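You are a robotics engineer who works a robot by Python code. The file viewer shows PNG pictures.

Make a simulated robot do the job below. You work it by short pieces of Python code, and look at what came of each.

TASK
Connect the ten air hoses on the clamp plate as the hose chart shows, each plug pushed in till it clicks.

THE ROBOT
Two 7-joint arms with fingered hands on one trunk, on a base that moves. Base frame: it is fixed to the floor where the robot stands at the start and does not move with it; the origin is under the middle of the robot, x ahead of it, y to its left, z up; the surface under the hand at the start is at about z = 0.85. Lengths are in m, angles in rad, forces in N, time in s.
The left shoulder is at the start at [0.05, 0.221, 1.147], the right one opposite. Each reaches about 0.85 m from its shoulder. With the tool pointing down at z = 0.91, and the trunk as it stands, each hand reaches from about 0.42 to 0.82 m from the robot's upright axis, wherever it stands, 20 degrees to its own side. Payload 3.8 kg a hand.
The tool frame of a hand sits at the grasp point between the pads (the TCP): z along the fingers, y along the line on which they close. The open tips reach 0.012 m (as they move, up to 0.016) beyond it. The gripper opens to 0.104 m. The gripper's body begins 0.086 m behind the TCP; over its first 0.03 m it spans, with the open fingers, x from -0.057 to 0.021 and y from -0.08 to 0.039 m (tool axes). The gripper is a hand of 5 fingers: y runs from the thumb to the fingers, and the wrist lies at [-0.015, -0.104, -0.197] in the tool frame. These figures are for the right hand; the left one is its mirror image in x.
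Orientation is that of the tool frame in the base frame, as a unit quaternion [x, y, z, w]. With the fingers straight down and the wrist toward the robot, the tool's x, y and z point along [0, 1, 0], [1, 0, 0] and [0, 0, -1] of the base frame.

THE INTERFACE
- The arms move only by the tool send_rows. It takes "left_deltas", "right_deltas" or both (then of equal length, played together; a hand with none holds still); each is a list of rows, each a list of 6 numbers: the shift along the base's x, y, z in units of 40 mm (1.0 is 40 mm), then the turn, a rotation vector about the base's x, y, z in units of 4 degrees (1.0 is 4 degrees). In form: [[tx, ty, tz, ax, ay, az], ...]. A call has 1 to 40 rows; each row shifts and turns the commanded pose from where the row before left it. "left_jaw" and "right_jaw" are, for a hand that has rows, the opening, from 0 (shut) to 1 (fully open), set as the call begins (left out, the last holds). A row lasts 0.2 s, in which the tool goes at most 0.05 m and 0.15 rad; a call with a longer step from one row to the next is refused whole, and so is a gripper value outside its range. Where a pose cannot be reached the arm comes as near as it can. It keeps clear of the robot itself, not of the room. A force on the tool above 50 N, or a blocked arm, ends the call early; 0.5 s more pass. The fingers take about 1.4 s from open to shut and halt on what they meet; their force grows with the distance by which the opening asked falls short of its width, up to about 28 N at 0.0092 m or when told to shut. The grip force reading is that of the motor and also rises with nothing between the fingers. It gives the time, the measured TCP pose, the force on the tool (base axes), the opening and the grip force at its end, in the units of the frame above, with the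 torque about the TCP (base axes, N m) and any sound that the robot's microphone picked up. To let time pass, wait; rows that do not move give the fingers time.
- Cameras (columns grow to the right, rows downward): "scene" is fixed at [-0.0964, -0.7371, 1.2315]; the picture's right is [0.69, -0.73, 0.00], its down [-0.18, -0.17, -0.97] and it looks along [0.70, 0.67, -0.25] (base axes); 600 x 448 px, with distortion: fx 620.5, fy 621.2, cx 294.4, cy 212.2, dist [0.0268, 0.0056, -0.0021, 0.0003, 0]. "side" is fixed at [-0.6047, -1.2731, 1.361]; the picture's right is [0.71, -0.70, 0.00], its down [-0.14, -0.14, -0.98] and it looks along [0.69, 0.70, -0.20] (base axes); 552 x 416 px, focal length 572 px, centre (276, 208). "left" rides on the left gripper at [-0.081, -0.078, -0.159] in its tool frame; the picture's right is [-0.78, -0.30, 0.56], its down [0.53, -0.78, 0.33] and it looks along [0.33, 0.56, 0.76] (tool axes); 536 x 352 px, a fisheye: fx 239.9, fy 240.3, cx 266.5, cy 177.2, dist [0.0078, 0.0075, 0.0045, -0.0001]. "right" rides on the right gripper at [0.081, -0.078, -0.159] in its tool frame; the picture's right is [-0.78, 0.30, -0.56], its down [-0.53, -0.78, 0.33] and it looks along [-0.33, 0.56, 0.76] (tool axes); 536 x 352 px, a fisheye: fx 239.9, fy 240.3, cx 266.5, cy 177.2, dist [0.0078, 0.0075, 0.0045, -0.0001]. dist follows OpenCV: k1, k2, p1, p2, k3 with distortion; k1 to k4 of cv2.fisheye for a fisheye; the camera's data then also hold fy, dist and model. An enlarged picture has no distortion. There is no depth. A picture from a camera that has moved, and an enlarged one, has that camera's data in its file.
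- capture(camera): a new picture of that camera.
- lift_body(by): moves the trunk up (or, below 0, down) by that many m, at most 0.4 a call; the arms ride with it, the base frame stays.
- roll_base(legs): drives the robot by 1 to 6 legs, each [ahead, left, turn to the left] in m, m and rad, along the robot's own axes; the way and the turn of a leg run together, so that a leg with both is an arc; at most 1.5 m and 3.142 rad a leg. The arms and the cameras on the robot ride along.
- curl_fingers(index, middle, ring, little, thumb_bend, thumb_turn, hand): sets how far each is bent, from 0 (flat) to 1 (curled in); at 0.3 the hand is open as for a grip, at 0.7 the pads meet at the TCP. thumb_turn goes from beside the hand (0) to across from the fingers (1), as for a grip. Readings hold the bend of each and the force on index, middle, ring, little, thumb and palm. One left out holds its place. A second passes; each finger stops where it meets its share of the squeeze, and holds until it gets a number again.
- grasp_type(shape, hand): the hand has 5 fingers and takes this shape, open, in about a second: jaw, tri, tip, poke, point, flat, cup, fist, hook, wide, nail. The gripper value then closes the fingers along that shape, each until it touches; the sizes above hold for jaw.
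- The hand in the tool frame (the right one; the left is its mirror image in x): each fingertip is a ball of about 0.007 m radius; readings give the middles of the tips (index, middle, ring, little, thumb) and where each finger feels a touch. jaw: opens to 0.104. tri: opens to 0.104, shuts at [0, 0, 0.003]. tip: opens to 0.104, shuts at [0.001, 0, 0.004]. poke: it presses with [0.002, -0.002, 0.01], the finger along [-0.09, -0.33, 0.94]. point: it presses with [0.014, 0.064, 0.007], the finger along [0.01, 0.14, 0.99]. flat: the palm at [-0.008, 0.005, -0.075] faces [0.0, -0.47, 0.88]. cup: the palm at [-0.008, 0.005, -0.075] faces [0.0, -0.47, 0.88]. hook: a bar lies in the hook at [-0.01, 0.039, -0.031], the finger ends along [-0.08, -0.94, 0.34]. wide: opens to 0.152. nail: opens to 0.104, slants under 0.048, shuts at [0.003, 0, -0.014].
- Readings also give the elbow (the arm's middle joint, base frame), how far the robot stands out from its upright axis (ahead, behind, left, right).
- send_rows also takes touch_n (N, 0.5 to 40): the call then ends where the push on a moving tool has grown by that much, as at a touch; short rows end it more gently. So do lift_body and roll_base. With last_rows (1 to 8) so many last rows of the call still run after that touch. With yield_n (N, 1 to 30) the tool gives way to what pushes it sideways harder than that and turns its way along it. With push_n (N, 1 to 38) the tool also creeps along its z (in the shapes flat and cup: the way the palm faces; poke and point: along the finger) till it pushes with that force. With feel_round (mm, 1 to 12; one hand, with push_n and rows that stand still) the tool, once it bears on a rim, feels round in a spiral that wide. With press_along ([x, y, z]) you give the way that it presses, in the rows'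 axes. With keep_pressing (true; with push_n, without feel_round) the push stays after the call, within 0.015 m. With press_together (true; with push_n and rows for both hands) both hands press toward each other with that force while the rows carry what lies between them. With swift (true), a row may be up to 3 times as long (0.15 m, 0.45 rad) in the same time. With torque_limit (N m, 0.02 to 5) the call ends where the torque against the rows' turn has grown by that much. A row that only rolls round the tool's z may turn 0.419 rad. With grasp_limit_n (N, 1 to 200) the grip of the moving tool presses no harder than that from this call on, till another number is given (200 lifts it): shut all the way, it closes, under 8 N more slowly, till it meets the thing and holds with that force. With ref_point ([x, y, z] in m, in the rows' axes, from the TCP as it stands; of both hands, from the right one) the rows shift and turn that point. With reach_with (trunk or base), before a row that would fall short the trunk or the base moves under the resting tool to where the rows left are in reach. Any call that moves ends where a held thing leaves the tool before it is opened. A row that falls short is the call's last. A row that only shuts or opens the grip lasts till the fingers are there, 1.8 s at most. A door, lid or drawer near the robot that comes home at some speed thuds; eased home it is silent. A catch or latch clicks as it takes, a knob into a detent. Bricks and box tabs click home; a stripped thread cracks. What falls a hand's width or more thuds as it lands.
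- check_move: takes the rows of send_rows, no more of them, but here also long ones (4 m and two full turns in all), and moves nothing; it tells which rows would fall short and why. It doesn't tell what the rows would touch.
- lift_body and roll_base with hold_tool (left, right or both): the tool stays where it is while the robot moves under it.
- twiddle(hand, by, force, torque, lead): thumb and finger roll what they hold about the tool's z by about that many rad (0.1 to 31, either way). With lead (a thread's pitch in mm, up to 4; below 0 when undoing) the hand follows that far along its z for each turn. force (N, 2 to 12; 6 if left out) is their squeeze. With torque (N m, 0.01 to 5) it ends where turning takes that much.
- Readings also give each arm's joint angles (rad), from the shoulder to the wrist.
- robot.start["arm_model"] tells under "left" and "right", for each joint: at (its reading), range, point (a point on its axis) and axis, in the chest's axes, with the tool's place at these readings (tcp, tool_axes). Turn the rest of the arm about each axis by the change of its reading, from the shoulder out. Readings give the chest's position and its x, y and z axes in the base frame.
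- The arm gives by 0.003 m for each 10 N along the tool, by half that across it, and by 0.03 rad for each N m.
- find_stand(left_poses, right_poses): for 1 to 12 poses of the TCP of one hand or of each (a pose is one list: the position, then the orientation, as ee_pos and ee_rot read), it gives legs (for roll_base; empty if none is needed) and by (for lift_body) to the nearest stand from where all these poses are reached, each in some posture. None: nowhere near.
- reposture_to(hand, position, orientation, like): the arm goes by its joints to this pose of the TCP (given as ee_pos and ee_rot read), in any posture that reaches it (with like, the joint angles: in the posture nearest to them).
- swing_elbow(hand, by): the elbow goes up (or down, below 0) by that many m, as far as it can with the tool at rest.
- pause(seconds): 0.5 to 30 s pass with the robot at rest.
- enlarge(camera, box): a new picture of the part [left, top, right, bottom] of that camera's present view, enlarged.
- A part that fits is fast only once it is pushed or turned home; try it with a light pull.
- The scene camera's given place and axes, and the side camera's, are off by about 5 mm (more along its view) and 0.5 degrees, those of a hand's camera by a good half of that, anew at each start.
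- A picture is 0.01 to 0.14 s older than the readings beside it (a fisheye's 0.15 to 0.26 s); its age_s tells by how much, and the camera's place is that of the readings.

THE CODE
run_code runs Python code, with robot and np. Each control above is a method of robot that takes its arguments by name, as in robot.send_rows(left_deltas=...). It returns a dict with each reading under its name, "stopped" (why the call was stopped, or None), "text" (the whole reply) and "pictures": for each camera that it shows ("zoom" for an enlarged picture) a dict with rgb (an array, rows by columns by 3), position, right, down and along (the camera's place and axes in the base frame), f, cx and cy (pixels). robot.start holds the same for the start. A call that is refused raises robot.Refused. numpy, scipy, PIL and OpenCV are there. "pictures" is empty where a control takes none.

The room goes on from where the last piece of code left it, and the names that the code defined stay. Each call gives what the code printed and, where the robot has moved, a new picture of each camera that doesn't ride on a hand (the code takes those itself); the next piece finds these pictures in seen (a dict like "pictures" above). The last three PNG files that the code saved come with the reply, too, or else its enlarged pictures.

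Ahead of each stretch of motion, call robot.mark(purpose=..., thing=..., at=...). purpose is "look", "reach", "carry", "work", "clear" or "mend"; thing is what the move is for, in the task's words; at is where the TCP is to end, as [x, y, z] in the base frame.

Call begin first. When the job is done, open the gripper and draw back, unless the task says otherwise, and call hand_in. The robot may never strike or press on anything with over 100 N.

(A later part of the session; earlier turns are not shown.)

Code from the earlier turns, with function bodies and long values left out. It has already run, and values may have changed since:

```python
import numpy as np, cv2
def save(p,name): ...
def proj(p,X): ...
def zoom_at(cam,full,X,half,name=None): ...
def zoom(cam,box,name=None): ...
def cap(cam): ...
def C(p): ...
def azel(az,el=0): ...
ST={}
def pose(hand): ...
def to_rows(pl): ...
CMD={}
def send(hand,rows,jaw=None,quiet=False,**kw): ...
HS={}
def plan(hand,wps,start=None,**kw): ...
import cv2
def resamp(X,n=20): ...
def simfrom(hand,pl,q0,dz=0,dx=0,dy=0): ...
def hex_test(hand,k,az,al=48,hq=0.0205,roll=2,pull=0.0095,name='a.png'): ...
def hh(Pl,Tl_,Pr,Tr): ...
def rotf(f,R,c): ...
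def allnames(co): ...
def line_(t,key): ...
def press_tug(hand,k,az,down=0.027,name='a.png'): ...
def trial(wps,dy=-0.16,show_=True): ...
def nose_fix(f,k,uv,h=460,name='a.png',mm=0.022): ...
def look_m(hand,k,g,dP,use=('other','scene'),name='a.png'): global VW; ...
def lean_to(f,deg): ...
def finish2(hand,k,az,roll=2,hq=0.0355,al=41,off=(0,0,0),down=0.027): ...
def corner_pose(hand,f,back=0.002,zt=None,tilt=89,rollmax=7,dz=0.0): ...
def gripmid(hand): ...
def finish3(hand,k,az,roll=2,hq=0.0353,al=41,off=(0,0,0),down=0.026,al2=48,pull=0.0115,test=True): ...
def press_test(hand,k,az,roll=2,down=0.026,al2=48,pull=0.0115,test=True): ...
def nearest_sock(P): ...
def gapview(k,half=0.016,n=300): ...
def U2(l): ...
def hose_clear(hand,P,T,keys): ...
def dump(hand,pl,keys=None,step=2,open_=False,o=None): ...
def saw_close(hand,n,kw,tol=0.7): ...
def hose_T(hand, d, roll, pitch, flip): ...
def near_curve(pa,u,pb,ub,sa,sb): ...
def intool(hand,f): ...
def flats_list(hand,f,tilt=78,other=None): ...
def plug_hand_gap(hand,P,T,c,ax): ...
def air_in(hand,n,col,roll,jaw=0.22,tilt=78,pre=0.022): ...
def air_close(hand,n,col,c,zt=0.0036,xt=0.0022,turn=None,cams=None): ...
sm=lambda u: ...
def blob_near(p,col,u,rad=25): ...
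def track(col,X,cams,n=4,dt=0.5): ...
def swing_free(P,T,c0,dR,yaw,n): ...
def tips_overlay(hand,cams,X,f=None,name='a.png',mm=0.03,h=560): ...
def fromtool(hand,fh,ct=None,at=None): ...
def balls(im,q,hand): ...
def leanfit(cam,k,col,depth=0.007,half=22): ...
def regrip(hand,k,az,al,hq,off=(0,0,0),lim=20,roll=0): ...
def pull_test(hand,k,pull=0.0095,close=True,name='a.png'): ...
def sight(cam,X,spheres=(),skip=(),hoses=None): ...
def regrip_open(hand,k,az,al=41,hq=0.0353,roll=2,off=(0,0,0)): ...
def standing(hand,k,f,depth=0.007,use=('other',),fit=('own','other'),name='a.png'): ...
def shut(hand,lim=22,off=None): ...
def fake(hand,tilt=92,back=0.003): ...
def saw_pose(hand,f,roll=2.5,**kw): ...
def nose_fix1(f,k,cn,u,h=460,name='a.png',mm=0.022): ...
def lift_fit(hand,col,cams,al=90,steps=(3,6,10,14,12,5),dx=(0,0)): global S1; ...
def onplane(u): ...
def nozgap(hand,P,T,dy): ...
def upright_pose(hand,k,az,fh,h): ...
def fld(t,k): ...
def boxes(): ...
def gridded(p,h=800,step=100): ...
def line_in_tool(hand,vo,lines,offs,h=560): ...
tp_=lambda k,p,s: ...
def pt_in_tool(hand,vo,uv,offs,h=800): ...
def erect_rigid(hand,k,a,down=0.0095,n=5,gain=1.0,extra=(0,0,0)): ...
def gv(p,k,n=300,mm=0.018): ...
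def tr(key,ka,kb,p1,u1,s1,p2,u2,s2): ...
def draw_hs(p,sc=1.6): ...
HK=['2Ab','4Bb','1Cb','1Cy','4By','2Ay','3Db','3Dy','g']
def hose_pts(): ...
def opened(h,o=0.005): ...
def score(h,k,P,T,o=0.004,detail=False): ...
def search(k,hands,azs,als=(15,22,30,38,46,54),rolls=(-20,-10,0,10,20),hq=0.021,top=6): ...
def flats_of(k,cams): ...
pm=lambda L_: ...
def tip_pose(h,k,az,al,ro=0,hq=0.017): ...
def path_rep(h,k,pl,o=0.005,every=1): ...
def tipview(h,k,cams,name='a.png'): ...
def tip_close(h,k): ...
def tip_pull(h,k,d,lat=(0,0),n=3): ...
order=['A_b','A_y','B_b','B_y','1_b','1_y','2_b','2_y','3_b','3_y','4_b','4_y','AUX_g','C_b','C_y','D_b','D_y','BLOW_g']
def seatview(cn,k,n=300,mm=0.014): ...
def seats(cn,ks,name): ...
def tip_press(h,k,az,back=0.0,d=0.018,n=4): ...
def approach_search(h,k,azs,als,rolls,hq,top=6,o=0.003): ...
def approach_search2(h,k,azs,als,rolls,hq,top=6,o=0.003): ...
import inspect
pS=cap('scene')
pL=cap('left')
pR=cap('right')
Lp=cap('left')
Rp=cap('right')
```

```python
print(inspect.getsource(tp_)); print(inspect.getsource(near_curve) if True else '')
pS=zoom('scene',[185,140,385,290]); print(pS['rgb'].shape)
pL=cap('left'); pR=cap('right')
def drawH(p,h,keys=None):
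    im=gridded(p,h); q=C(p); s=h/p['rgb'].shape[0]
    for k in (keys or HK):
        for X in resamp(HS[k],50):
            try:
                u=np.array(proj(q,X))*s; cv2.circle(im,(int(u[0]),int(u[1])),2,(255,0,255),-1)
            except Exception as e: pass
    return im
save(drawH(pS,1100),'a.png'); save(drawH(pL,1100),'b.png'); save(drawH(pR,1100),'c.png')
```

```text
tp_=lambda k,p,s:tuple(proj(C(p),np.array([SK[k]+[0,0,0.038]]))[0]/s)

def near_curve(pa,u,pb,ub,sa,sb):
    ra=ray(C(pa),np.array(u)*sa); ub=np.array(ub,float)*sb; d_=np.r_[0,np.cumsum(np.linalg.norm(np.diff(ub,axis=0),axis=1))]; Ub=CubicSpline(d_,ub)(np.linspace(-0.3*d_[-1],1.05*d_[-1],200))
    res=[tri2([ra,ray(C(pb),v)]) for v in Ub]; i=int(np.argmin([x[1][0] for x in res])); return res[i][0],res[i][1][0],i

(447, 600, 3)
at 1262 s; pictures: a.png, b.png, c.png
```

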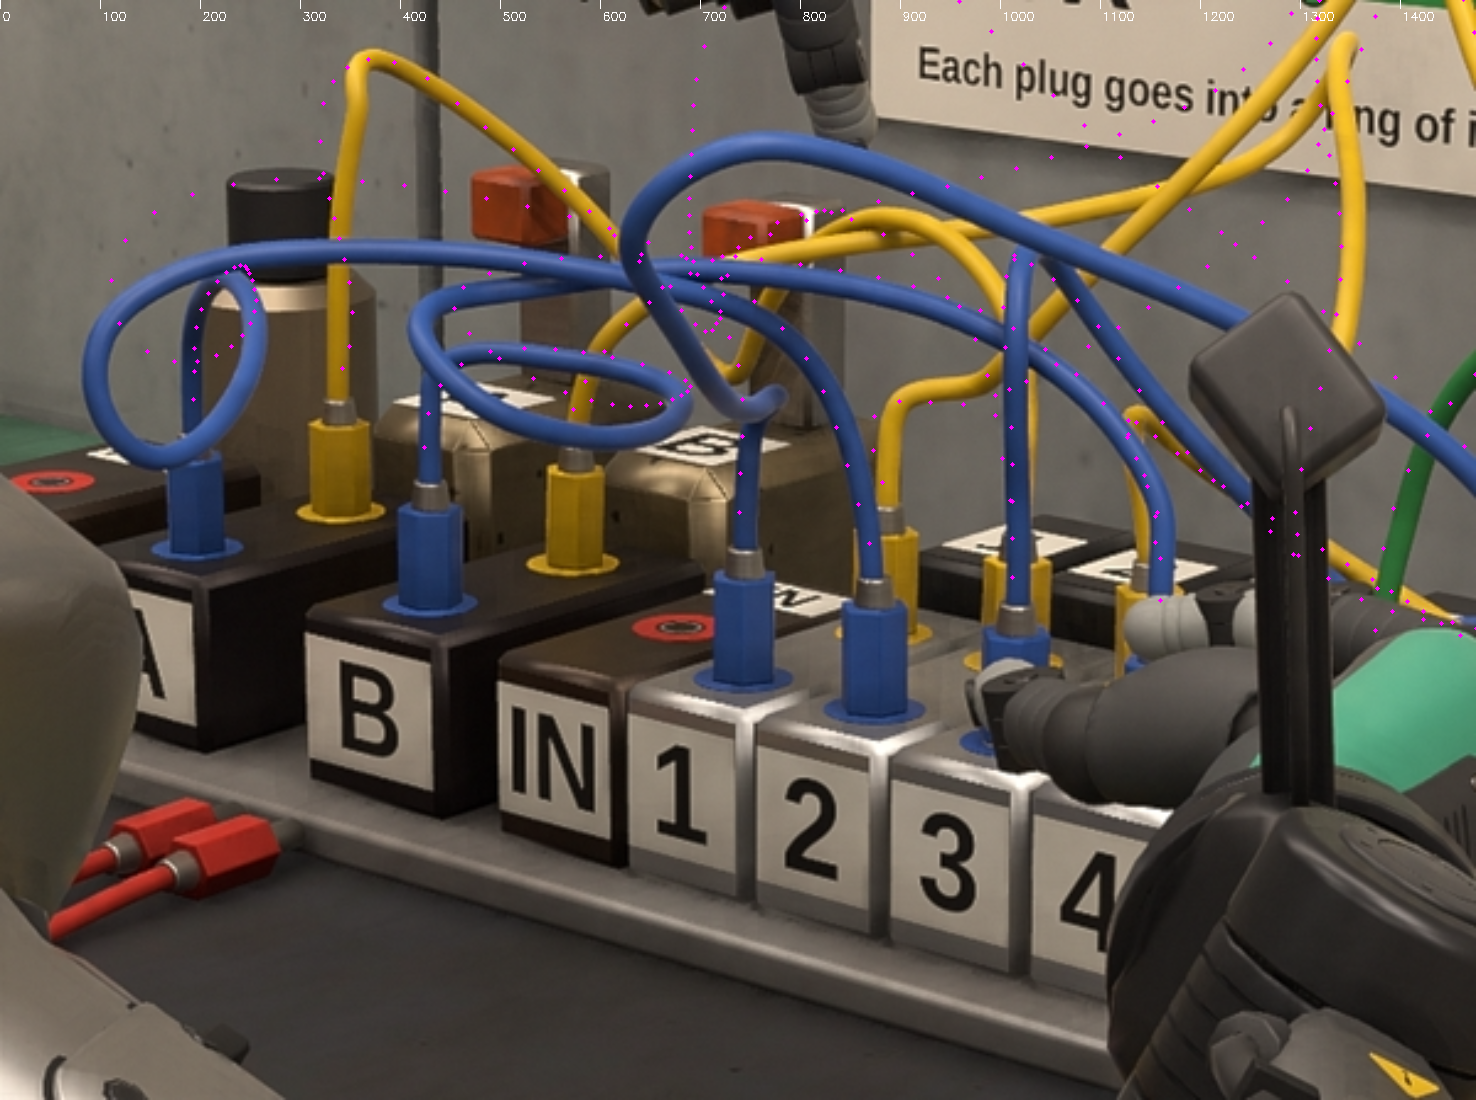

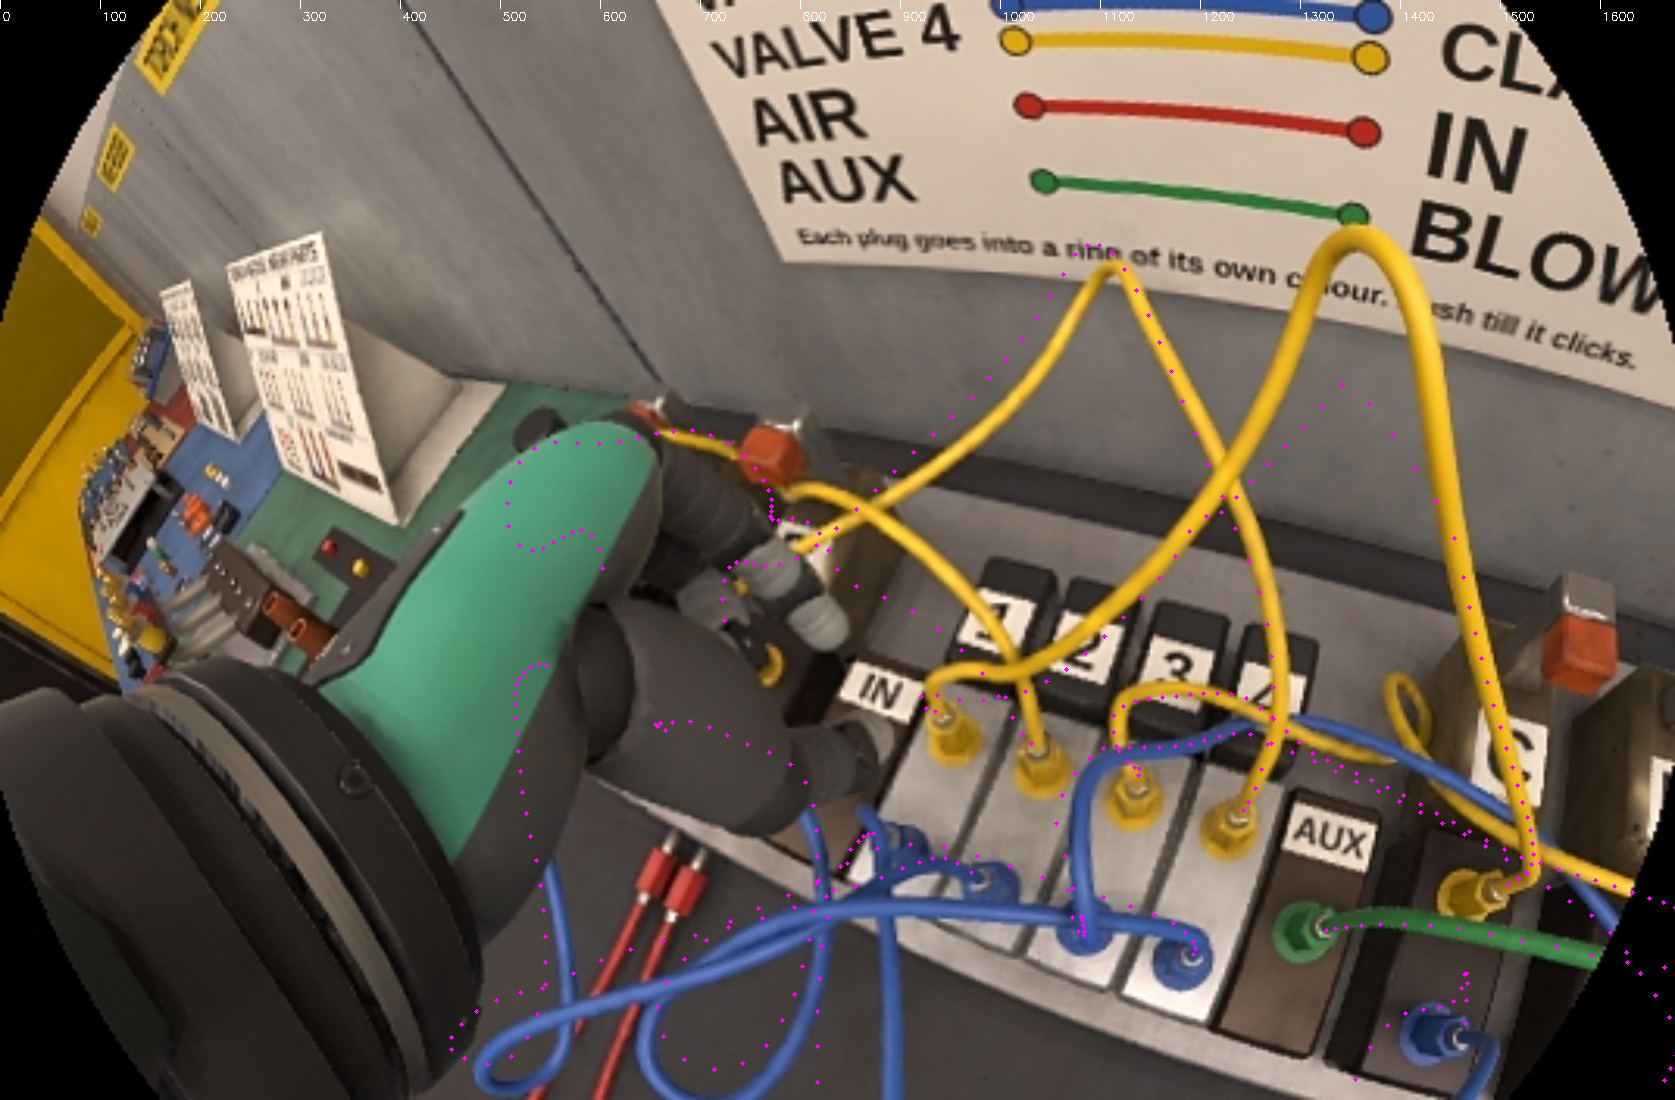

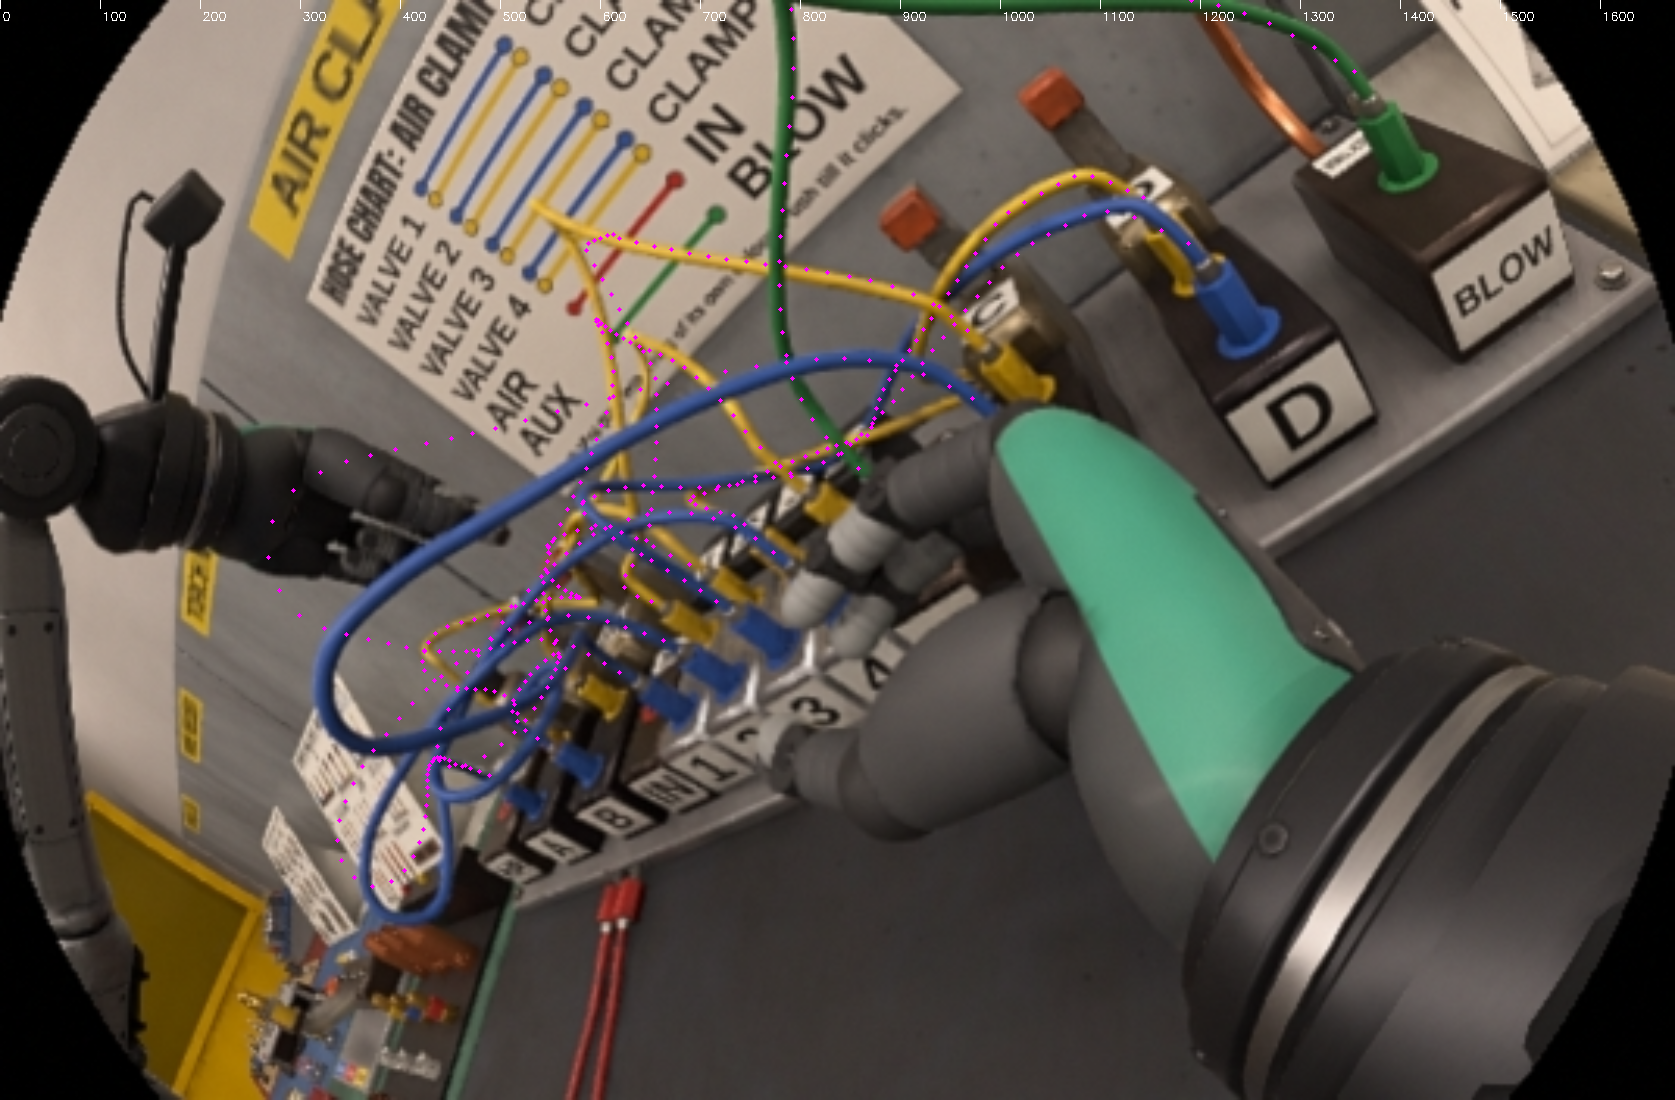

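```python
sS=447/1100; sR=352/1100
tr('2Ab','2_b','A_b',pS,[(860,480),(830,395),(780,330),(700,293),(600,270),(480,255),(350,250),(240,260),(150,290),(103,340),(95,390),(120,440),(165,457),(215,432),(250,375),(255,320),(232,280),(200,300),(192,380)],sS,
   pR,[(640,627),(590,613),(540,625),(490,665),(440,720),(395,790),(368,860),(375,905),(405,917),(438,900),(447,850),(442,800),(438,768),(462,762)],sR)
tr('4Bb','4_b','B_b',pS,[(1155,510),(1110,420),(1040,355),(950,310),(850,283),(720,268),(600,275),(500,288),(430,305),(420,340),(470,400),(540,430),(620,435),(675,420),(680,395),(620,368),(540,352),(470,355),(435,380)],sS,
   pR,[(770,540),(730,520),(670,515),(610,535),(540,590),(490,660),(450,730),(440,770),(455,797),(490,785),(530,740),(555,690),(548,672),(528,695)],sR)
pS2=zoom('scene',[220,80,500,289]); 
save(drawH(pS2,1100),'a.png'); save(drawH(pL,1100,['2Ab','4Bb']),'b.png'); print(pS2['rgb'].shape)
```

```text
len 0.544 mean miss 0.0006
2Ab [[0.689, -0.016, 0.953], [0.68, -0.004, 0.996], [0.65, 0.006, 1.016], [0.658, 0.053, 1.015], [0.613, 0.071, 1.023], [0.564, 0.079, 1.024], [0.534, 0.079, 0.998], [0.575, 0.086, 0.987], [0.611, 0.119, 0.996], [0.638, 0.159, 0.995], [0.663, 0.2, 0.983], [0.679, 0.227, 0.952]]
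len 0.712 mean miss 0.0006
4Bb [[0.71, -0.088, 0.945], [0.71, -0.081, 0.978], [0.665, -0.075, 1.016], [0.698, -0.02, 1.011], [0.697, 0.03, 1.012], [0.634, 0.033, 1.018], [0.584, 0.02, 1.006], [0.634, 0.015, 0.984], [0.677, 0.055, 0.986], [0.708, 0.111, 0.975], [0.73, 0.167, 0.963], [0.679, 0.133, 0.954]]
(447, 600, 3)
at 1262 s; pictures: a.png, b.png
```

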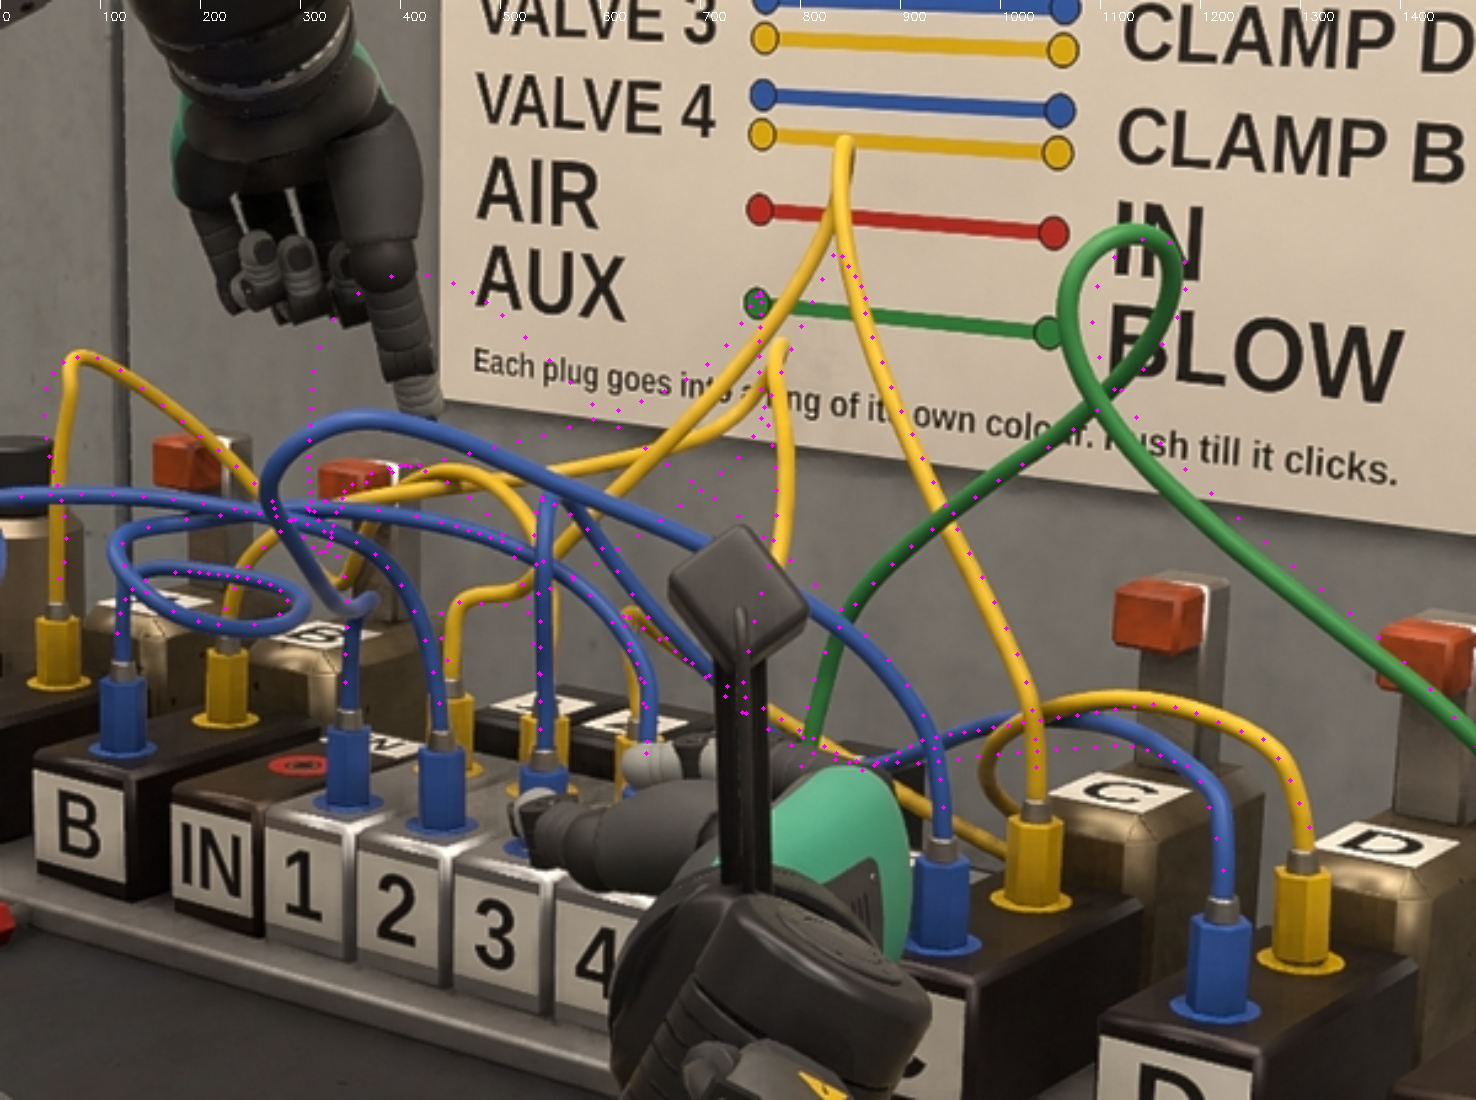

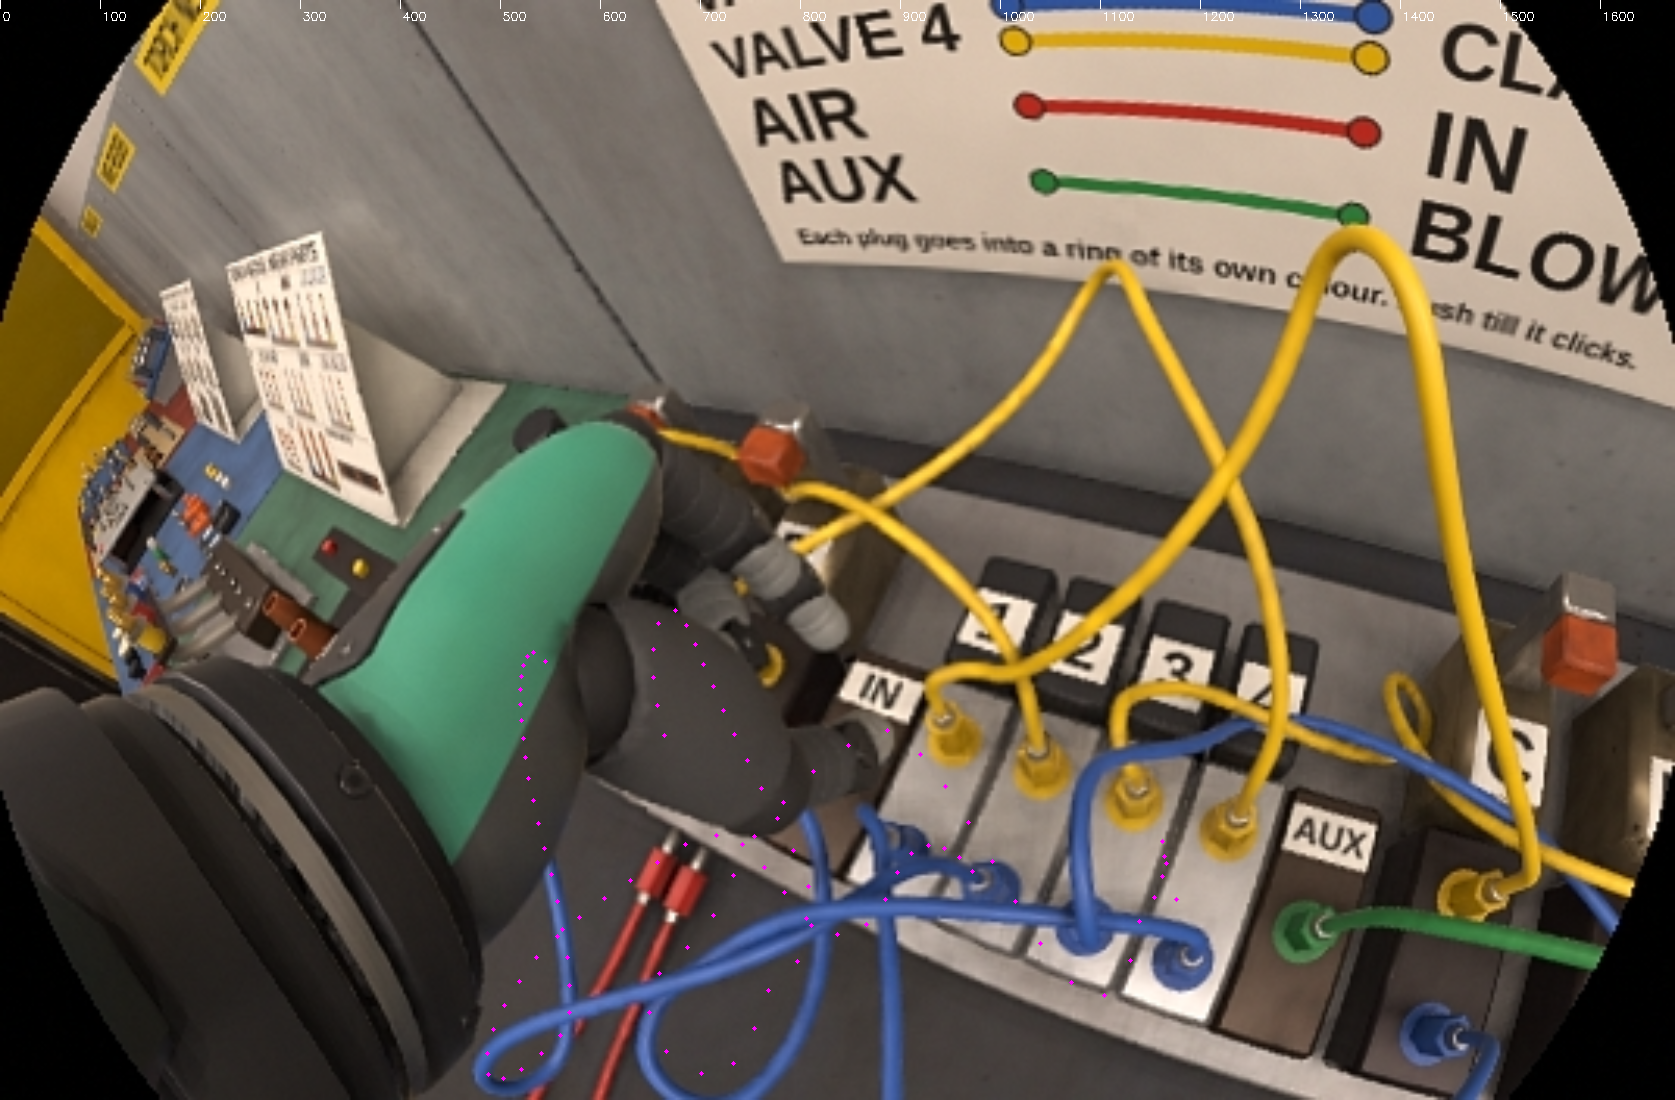

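```python
sL=352/1100
tr('2Ab','2_b','A_b',pS,[(860,480),(830,395),(780,330),(700,293),(600,270),(480,255),(350,250),(240,260),(150,290),(103,340),(95,390),(120,440),(165,457),(215,432),(250,375),(255,320),(232,280),(200,300),(192,380)],sS,
   pL,[(945,865),(880,880),(800,920),(700,975),(600,1005),(520,1035),(482,1070),(505,1090),(555,1060),(570,1000),(550,870),(530,780),(520,700),(535,660)],sL)
tr('4Bb','4_b','B_b',pS,[(1155,510),(1110,420),(1040,355),(950,310),(850,283),(720,268),(600,275),(500,288),(430,305),(420,340),(470,400),(540,430),(620,435),(675,420),(680,395),(620,368),(540,352),(470,355),(435,380)],sS,
   pL,[(1185,933),(1100,918),(1000,912),(880,908),(780,920),(700,965),(650,1020),(650,1070),(720,1100),(790,1040),(820,950),(820,860),(805,815),(775,765),(725,730),(680,720)],sL)
tr('1Cy','1_y','C_y',pS2,[(455,640),(462,605),(510,590),(560,550),(620,490),(700,410),(780,315),(830,220),(845,145),(842,220),(870,340),(920,460),(980,590),(1025,700)],sS,
   pL,[(935,685),(975,670),(1020,670),(1080,625),(1160,555),(1230,470),(1290,350),(1330,255),(1360,235),(1400,265),(1430,360),(1455,540),(1490,700),(1530,850)],sL)
tr('4By','4_y','B_y',pS2,[(760,640),(783,540),(785,440),(778,375),(782,345),(760,390),(710,432),(620,460),(500,478),(400,490),(320,505),(260,540),(235,590)],sS,
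   pL,[(1270,760),(1282,690),(1268,590),(1230,480),(1170,360),(1130,280),(1110,265),(1080,305),(1020,395),(940,465),(860,520),(800,548),(745,570)],sL)
tr('1Cb','1_b','C_b',pS2,[(352,650),(362,612),(374,600),(350,607),(315,575),(280,520),(270,480),(300,437),(370,417),(450,437),(560,485),(700,555),(820,620),(900,700),(935,780)],sS,
   pR,[(600,655),(580,632),(565,660),(520,700),(450,730),(380,747),(335,735),(325,690),(360,625),(440,560),(560,480),(680,410),(780,372),(860,357),(930,370)],sR)
HP,HSS,HID=hose_pts()
save(drawH(pR,1100),'a.png'); save(drawH(pL,1100),'b.png')
```

```text
len 0.481 mean miss 0.0008
2Ab [[0.688, -0.017, 0.953], [0.679, -0.007, 0.994], [0.647, 0.01, 1.018], [0.61, 0.031, 1.027], [0.576, 0.058, 1.029], [0.54, 0.077, 1.018], [0.546, 0.077, 0.985], [0.586, 0.092, 0.991], [0.616, 0.123, 0.998], [0.64, 0.159, 0.998], [0.658, 0.196, 0.982], [0.676, 0.223, 0.954]]
len 0.475 mean miss 0.0010
4Bb [[0.694, -0.1, 0.953], [0.696, -0.083, 0.991], [0.682, -0.05, 1.014], [0.664, -0.012, 1.021], [0.636, 0.02, 1.021], [0.595, 0.031, 1.02], [0.588, 0.005, 0.998], [0.628, 0.006, 0.986], [0.666, 0.026, 0.983], [0.689, 0.062, 0.983], [0.687, 0.104, 0.982], [0.68, 0.132, 0.954]]
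len 0.492 mean miss 0.0007
1Cy [[0.744, 0.029, 0.952], [0.754, 0.003, 0.983], [0.767, -0.026, 1.014], [0.788, -0.049, 1.046], [0.811, -0.066, 1.08], [0.823, -0.075, 1.12], [0.795, -0.098, 1.127], [0.775, -0.117, 1.092], [0.767, -0.142, 1.056], [0.746, -0.171, 1.035], [0.752, -0.192, 0.995], [0.754, -0.206, 0.954]]
len 0.491 mean miss 0.0006
4By [[0.748, -0.098, 0.953], [0.765, -0.097, 0.994], [0.794, -0.08, 1.023], [0.822, -0.054, 1.044], [0.858, -0.028, 1.049], [0.892, -0.001, 1.047], [0.893, 0.022, 1.019], [0.851, 0.035, 1.009], [0.811, 0.055, 1.005], [0.776, 0.081, 1.001], [0.752, 0.117, 0.989], [0.735, 0.134, 0.954]]
len 0.535 mean miss 0.0005
1Cb [[0.682, 0.019, 0.955], [0.669, 0.0, 0.987], [0.632, -0.028, 1.0], [0.594, -0.051, 1.018], [0.558, -0.073, 1.042], [0.557, -0.094, 1.073], [0.604, -0.092, 1.064], [0.616, -0.132, 1.05], [0.602, -0.178, 1.045], [0.634, -0.199, 1.024], [0.669, -0.211, 0.993], [0.696, -0.211, 0.954]]
at 1262 s; pictures: a.png, b.png
```

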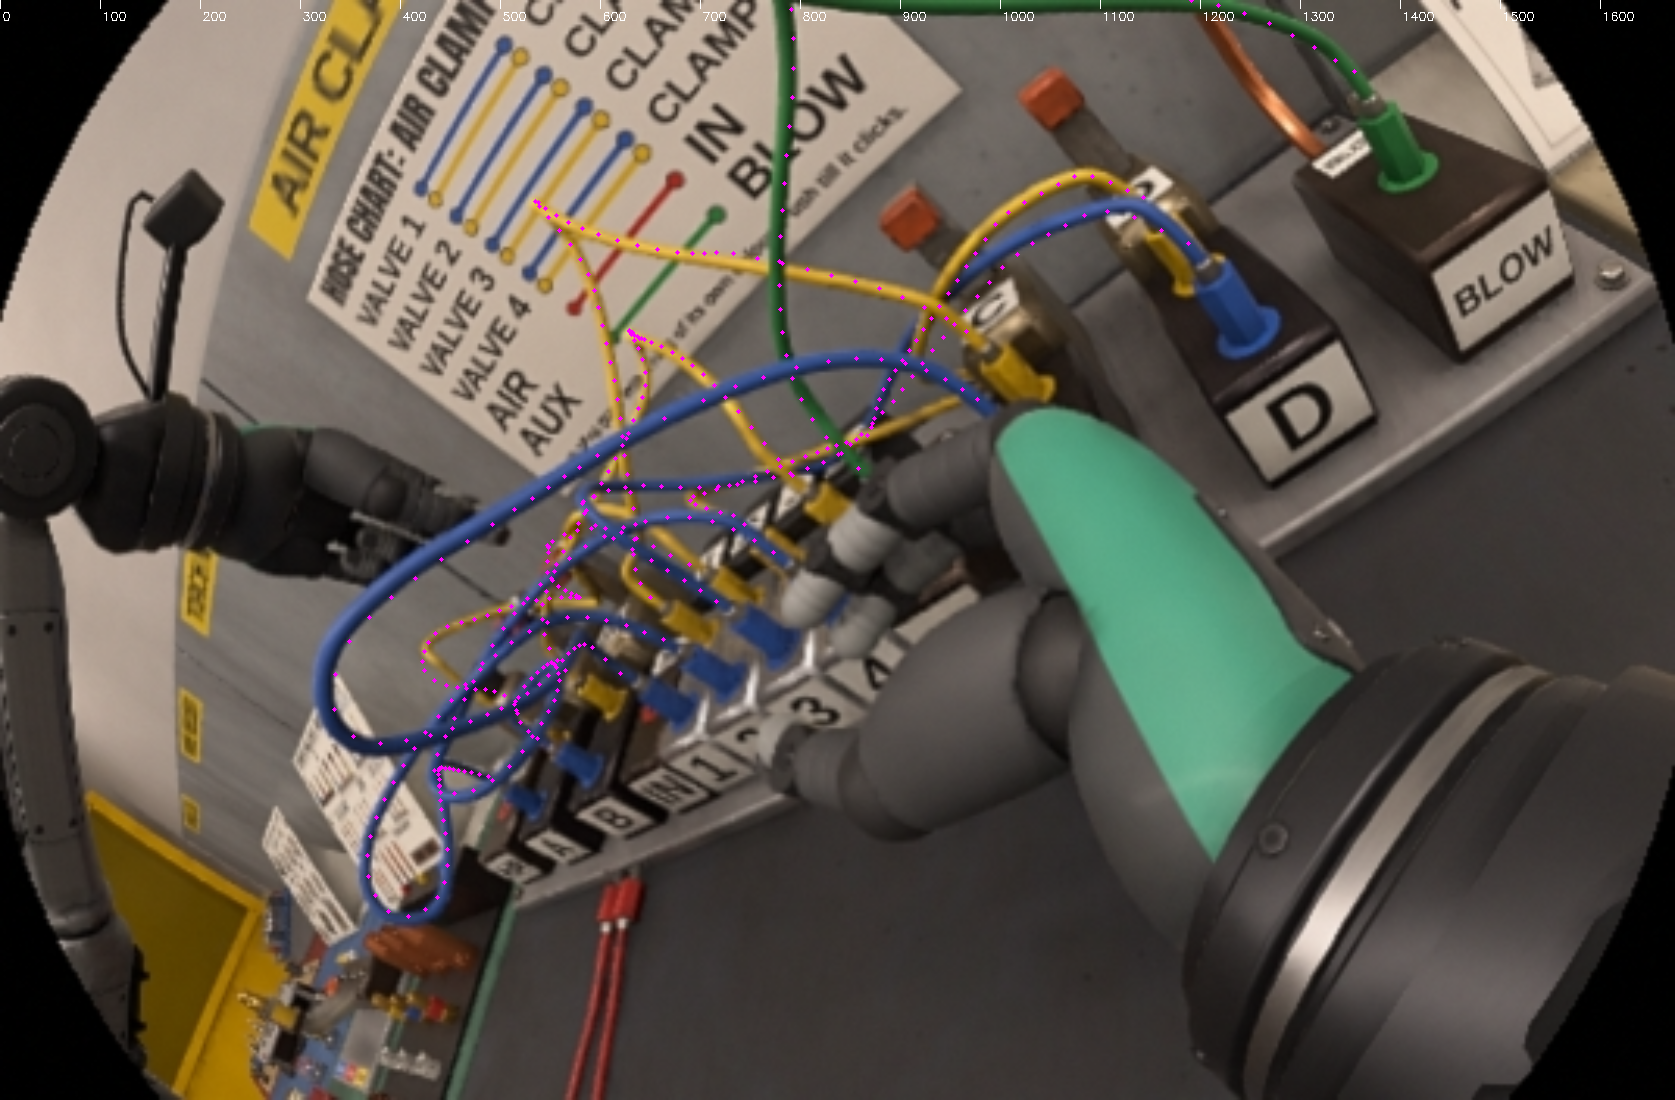

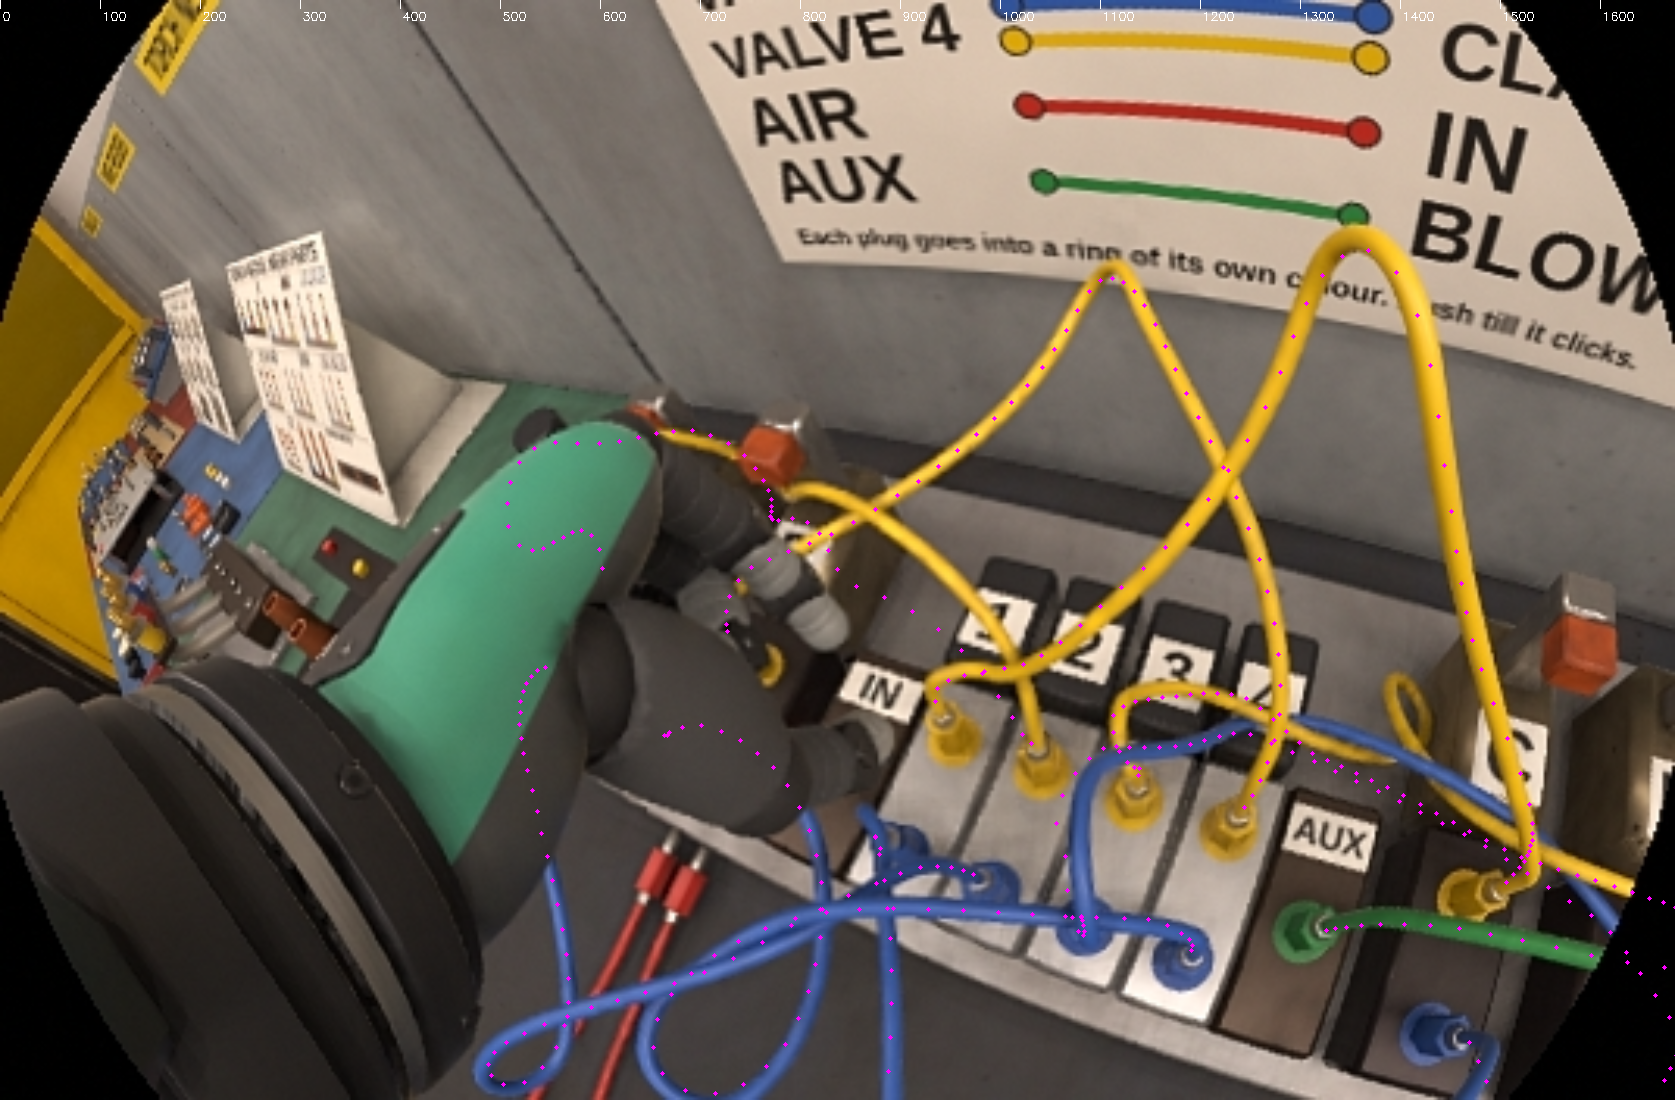

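```python
tr('2Ay','2_y','A_y',pS,[(1028,430),(1015,340),(985,275),(940,230),(890,215),(825,232),(775,290),(738,372),(715,362),(640,280),(560,190),(460,105),(380,58),(357,80),(340,250)],sS,
   pL,[(1020,680),(980,605),(920,545),(860,502),(800,488),(775,492),(765,470),(735,452),(670,435),(590,440),(520,460),(508,520),(540,548),(585,533)],sL)
HP,HSS,HID=hose_pts()
approach_search('left','1_y',[-64,-56,-48,-4,-10],[14,22,30,38],[-10,0,10],0.02,top=8)
for az,al,ro in[(-56,22,0),(-56,30,0),(-60,26,0),(-56,14,0),(-4,14,0),(-4,22,0)]:
    print(az,al,ro,score('left','1_y',*tip_pose('left','1_y',az,al,ro,0.02),o=0.003,detail=True))
```

```text
len 0.540 mean miss 0.0010
2Ay [[0.746, -0.013, 0.951], [0.767, 0.008, 0.989], [0.783, 0.049, 1.008], [0.796, 0.095, 1.0], [0.809, 0.131, 0.97], [0.822, 0.171, 0.952], [0.812, 0.201, 0.982], [0.781, 0.217, 1.016], [0.741, 0.219, 1.041], [0.719, 0.211, 1.016], [0.74, 0.233, 0.979], [0.739, 0.235, 0.948]]
1_y left [0.0, -64.0, 14.0, 0.0, 0.006, 0.02, -0.04, 0.04, 0.0] margin 0.7
1_y left [0.0, -64.0, 22.0, 0.0, 0.006, 0.02, -0.04, 0.04, 0.0] margin 0.79
1_y left [0.0, -64.0, 30.0, 0.0, 0.006, 0.02, -0.03, 0.0, 0.0] margin 0.85
1_y left [0.0, -56.0, 14.0, 0.0, 0.006, 0.02, -0.04, 0.04, 0.0] margin 0.63
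1_y left [0.0, -56.0, 22.0, -10.0, 0.006, 0.02, -0.04, 0.04, 0.0] margin 0.68
1_y left [0.0, -56.0, 22.0, 0.0, 0.006, 0.02, -0.04, 0.04, 0.0] margin 0.71
1_y left [0.0, -56.0, 30.0, -10.0, 0.006, 0.02, 0.0, -0.03, 0.0] margin 0.76
1_y left [0.0, -48.0, 14.0, -10.0, 0.006, 0.02, -0.04, 0.04, 0.0] margin 0.57
-56 22 0 (np.float64(4.6), {})
-56 30 0 (np.float64(4.6), {'4Bb': (0.3, 4)})
-60 26 0 (np.float64(4.1), {})
-56 14 0 (np.float64(4.6), {})
-4 14 0 (np.float64(6.0), {'4Bb': (0.3, 10), '1Cb': (3.9, 2)})
-4 22 0 (np.float64(-1.0), {'2Ab': (0.3, 6), '4Bb': (0.3, 10), '1Cb': (12.0, 5)})
at 1262 s; pictures: none, as the robot has not moved
```

```python
K='1_y'; THING='yellow hose plug at valve 1'
Pg,Tg=tip_pose('left',K,-62,22,0,0.0195); P1=Pg-0.008*azel(-62)+[0,0,0.02]; P2=P1+[-0.014,0.014,0.055]
print(np.round(Pg,3),np.round(P1,3),np.round(P2,3), ST['left_opening'] if 'left_opening' in ST else [k for k in ST if 'left' in k])
pl=plan('left',[(P2,Tg),(P1,Tg),(Pg,Tg,0.012)],v=0.025)
path_rep('left',K,pl,o=0.004)
```

```text
[0.741 0.029 0.934] [0.737 0.036 0.954] [0.723 0.05  1.009] ['left_ee_pos', 'left_ee_rot', 'left_wrist_force', 'left_ft_torque', 'left_finger_gap', 'left_grip_force', 'left_shape', 'left_bend', 'left_finger forces', 'left_fingertips', 'left_joint angles', 'left_elbow', 'trunk travel left (down, up)', 'left_mean force', "left joints allow a turn about the tool's z of", 'left_touch', 'stopped in row 1 (left hand)', 'stopped in row 3 (left hand)', 'stopped in row 5 (left hand)', 'stopped in row 4 (left hand)', 'stopped in row 2 (left hand)']
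10 rows, ik err 0.0001 q [ 1.21  0.36 -0.8   1.22  0.5  -1.26  1.18] min|q6| 1.26
   [0.714 0.022 1.052] 91.4 {}
   [0.716 0.029 1.042] 81.4 {}
   [0.719 0.038 1.028] 68.2 {}
   [0.722 0.045 1.013] 55.3 {}
   [0.727 0.046 0.995] 40.6 {}
   [0.732 0.041 0.975] 26.9 {}
   [0.736 0.036 0.957] 20.0 {}
   [0.739 0.032 0.944] 12.1 {}
   [0.74  0.03  0.937] 5.3 {}
   [0.741 0.029 0.934] 3.0 {}
at 1262 s; pictures: none, as the robot has not moved
```

```python
robot.mark(purpose='reach',thing=THING,at=list(map(float,Pg)))
r=send('left',to_rows(pl),jaw=0.2)
print(r['stopped'],r.get('left_touch'))
cap('side'); cap('left'); Lp=cap('left'); Rp=cap('right'); S1=cap('scene')
tipview('left',K,['right','scene'])
```

```text
t=1263.8 ee_pos=[0.7378, 0.0289, 0.9348] wrist_force=[0.4, 0.8, 2.0] finger forces=[0.0, 0.0, 0.0, 0.1, 0.1, 0.0] tips [[0.3, 18.6, 3.4], [8.6, -2.7, -46.4], [0.4, -17.2, 3.2]] ['stops so far: 1, the hardest at 55 N']
None None
plug - pinch middle (tool mm): own camera [-1.7  3.9  0.7] map [-1.7  1.5  0.7] height 19.6
at 1264 s; pictures: scene, side, a.png
```

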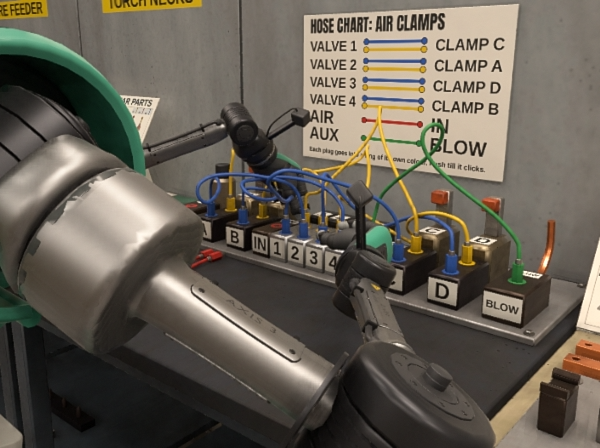

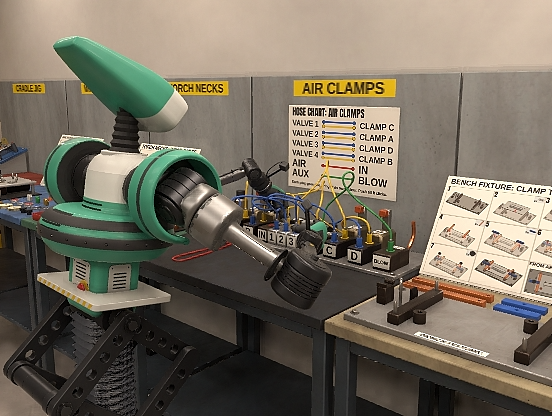

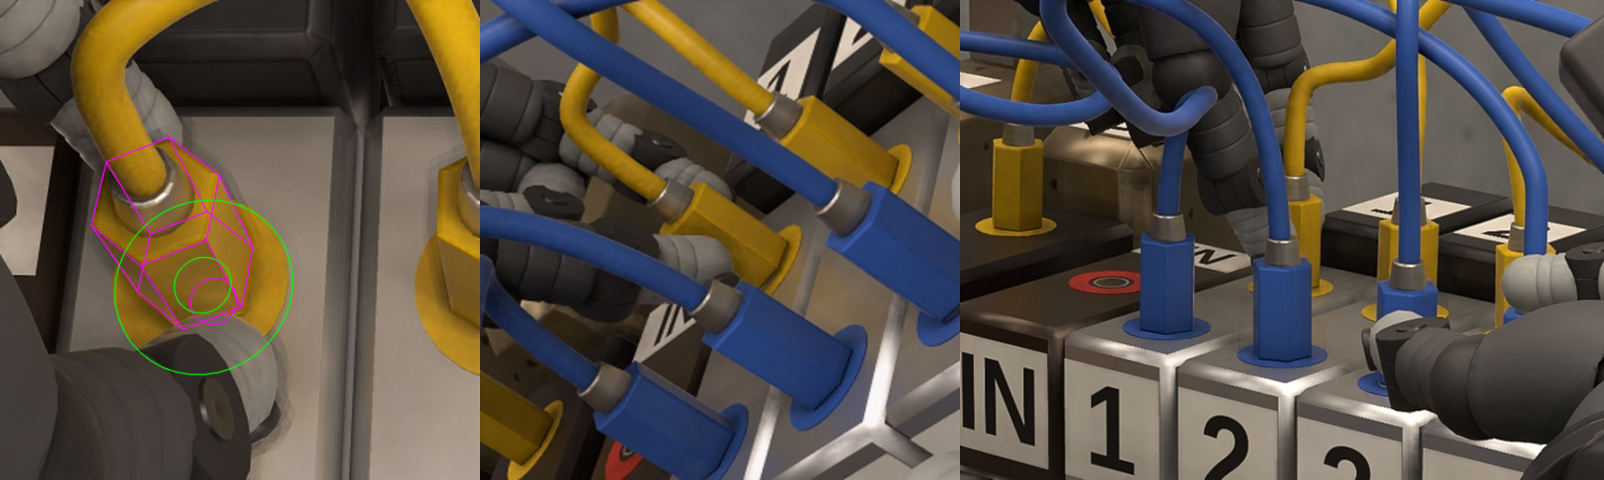

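```python
P,T=pose('left'); d=T@np.array([-0.0017,0.002,0]); d[2]=0; print(np.round(d,4),CMD['left'][0]-P)
send('left',[[*map(float,d/0.04),0,0,0]])
r=tip_close('left',K)
print(ST['left_wrist_force'],ST['left_ft_torque'])
```

```text
[ 0.0025 -0.0005  0.    ] [ 3.05217145e-03 -2.61346659e-05 -3.77189601e-04]
t=1264.6 ee_pos=[0.7416, 0.0276, 0.9315] wrist_force=[0.7, -0.9, 0.4] finger forces=[0.0, 0.0, 0.1, 0.1, 0.0, 0.1] tips [[0.3, 18.6, 3.4], [8.6, -2.7, -46.4], [0.4, -17.2, 3.2]] ['stops so far: 1, the hardest at 55 N']
t=1266.8 ee_pos=[0.7418, 0.0273, 0.9315] wrist_force=[0.8, -1.0, -1.1] finger forces=[27.4, 0.1, 0.1, 0.1, 26.6, 0.0] tips [[-1.3, 11.2, 4.3], [8.4, -1.6, -57.9], [1.4, -12.3, 1.7]] ['stops so far: 1, the hardest at 55 N']
[[0.0002, 0.0075, 0.004], None, None, None, [0.0006, -0.0079, 0.0021]] [0.44, -0.24, -0.05]
[0.8, -1.0, -1.1] [0.01, -0.03, -0.02]
at 1267 s; pictures: scene, side
```

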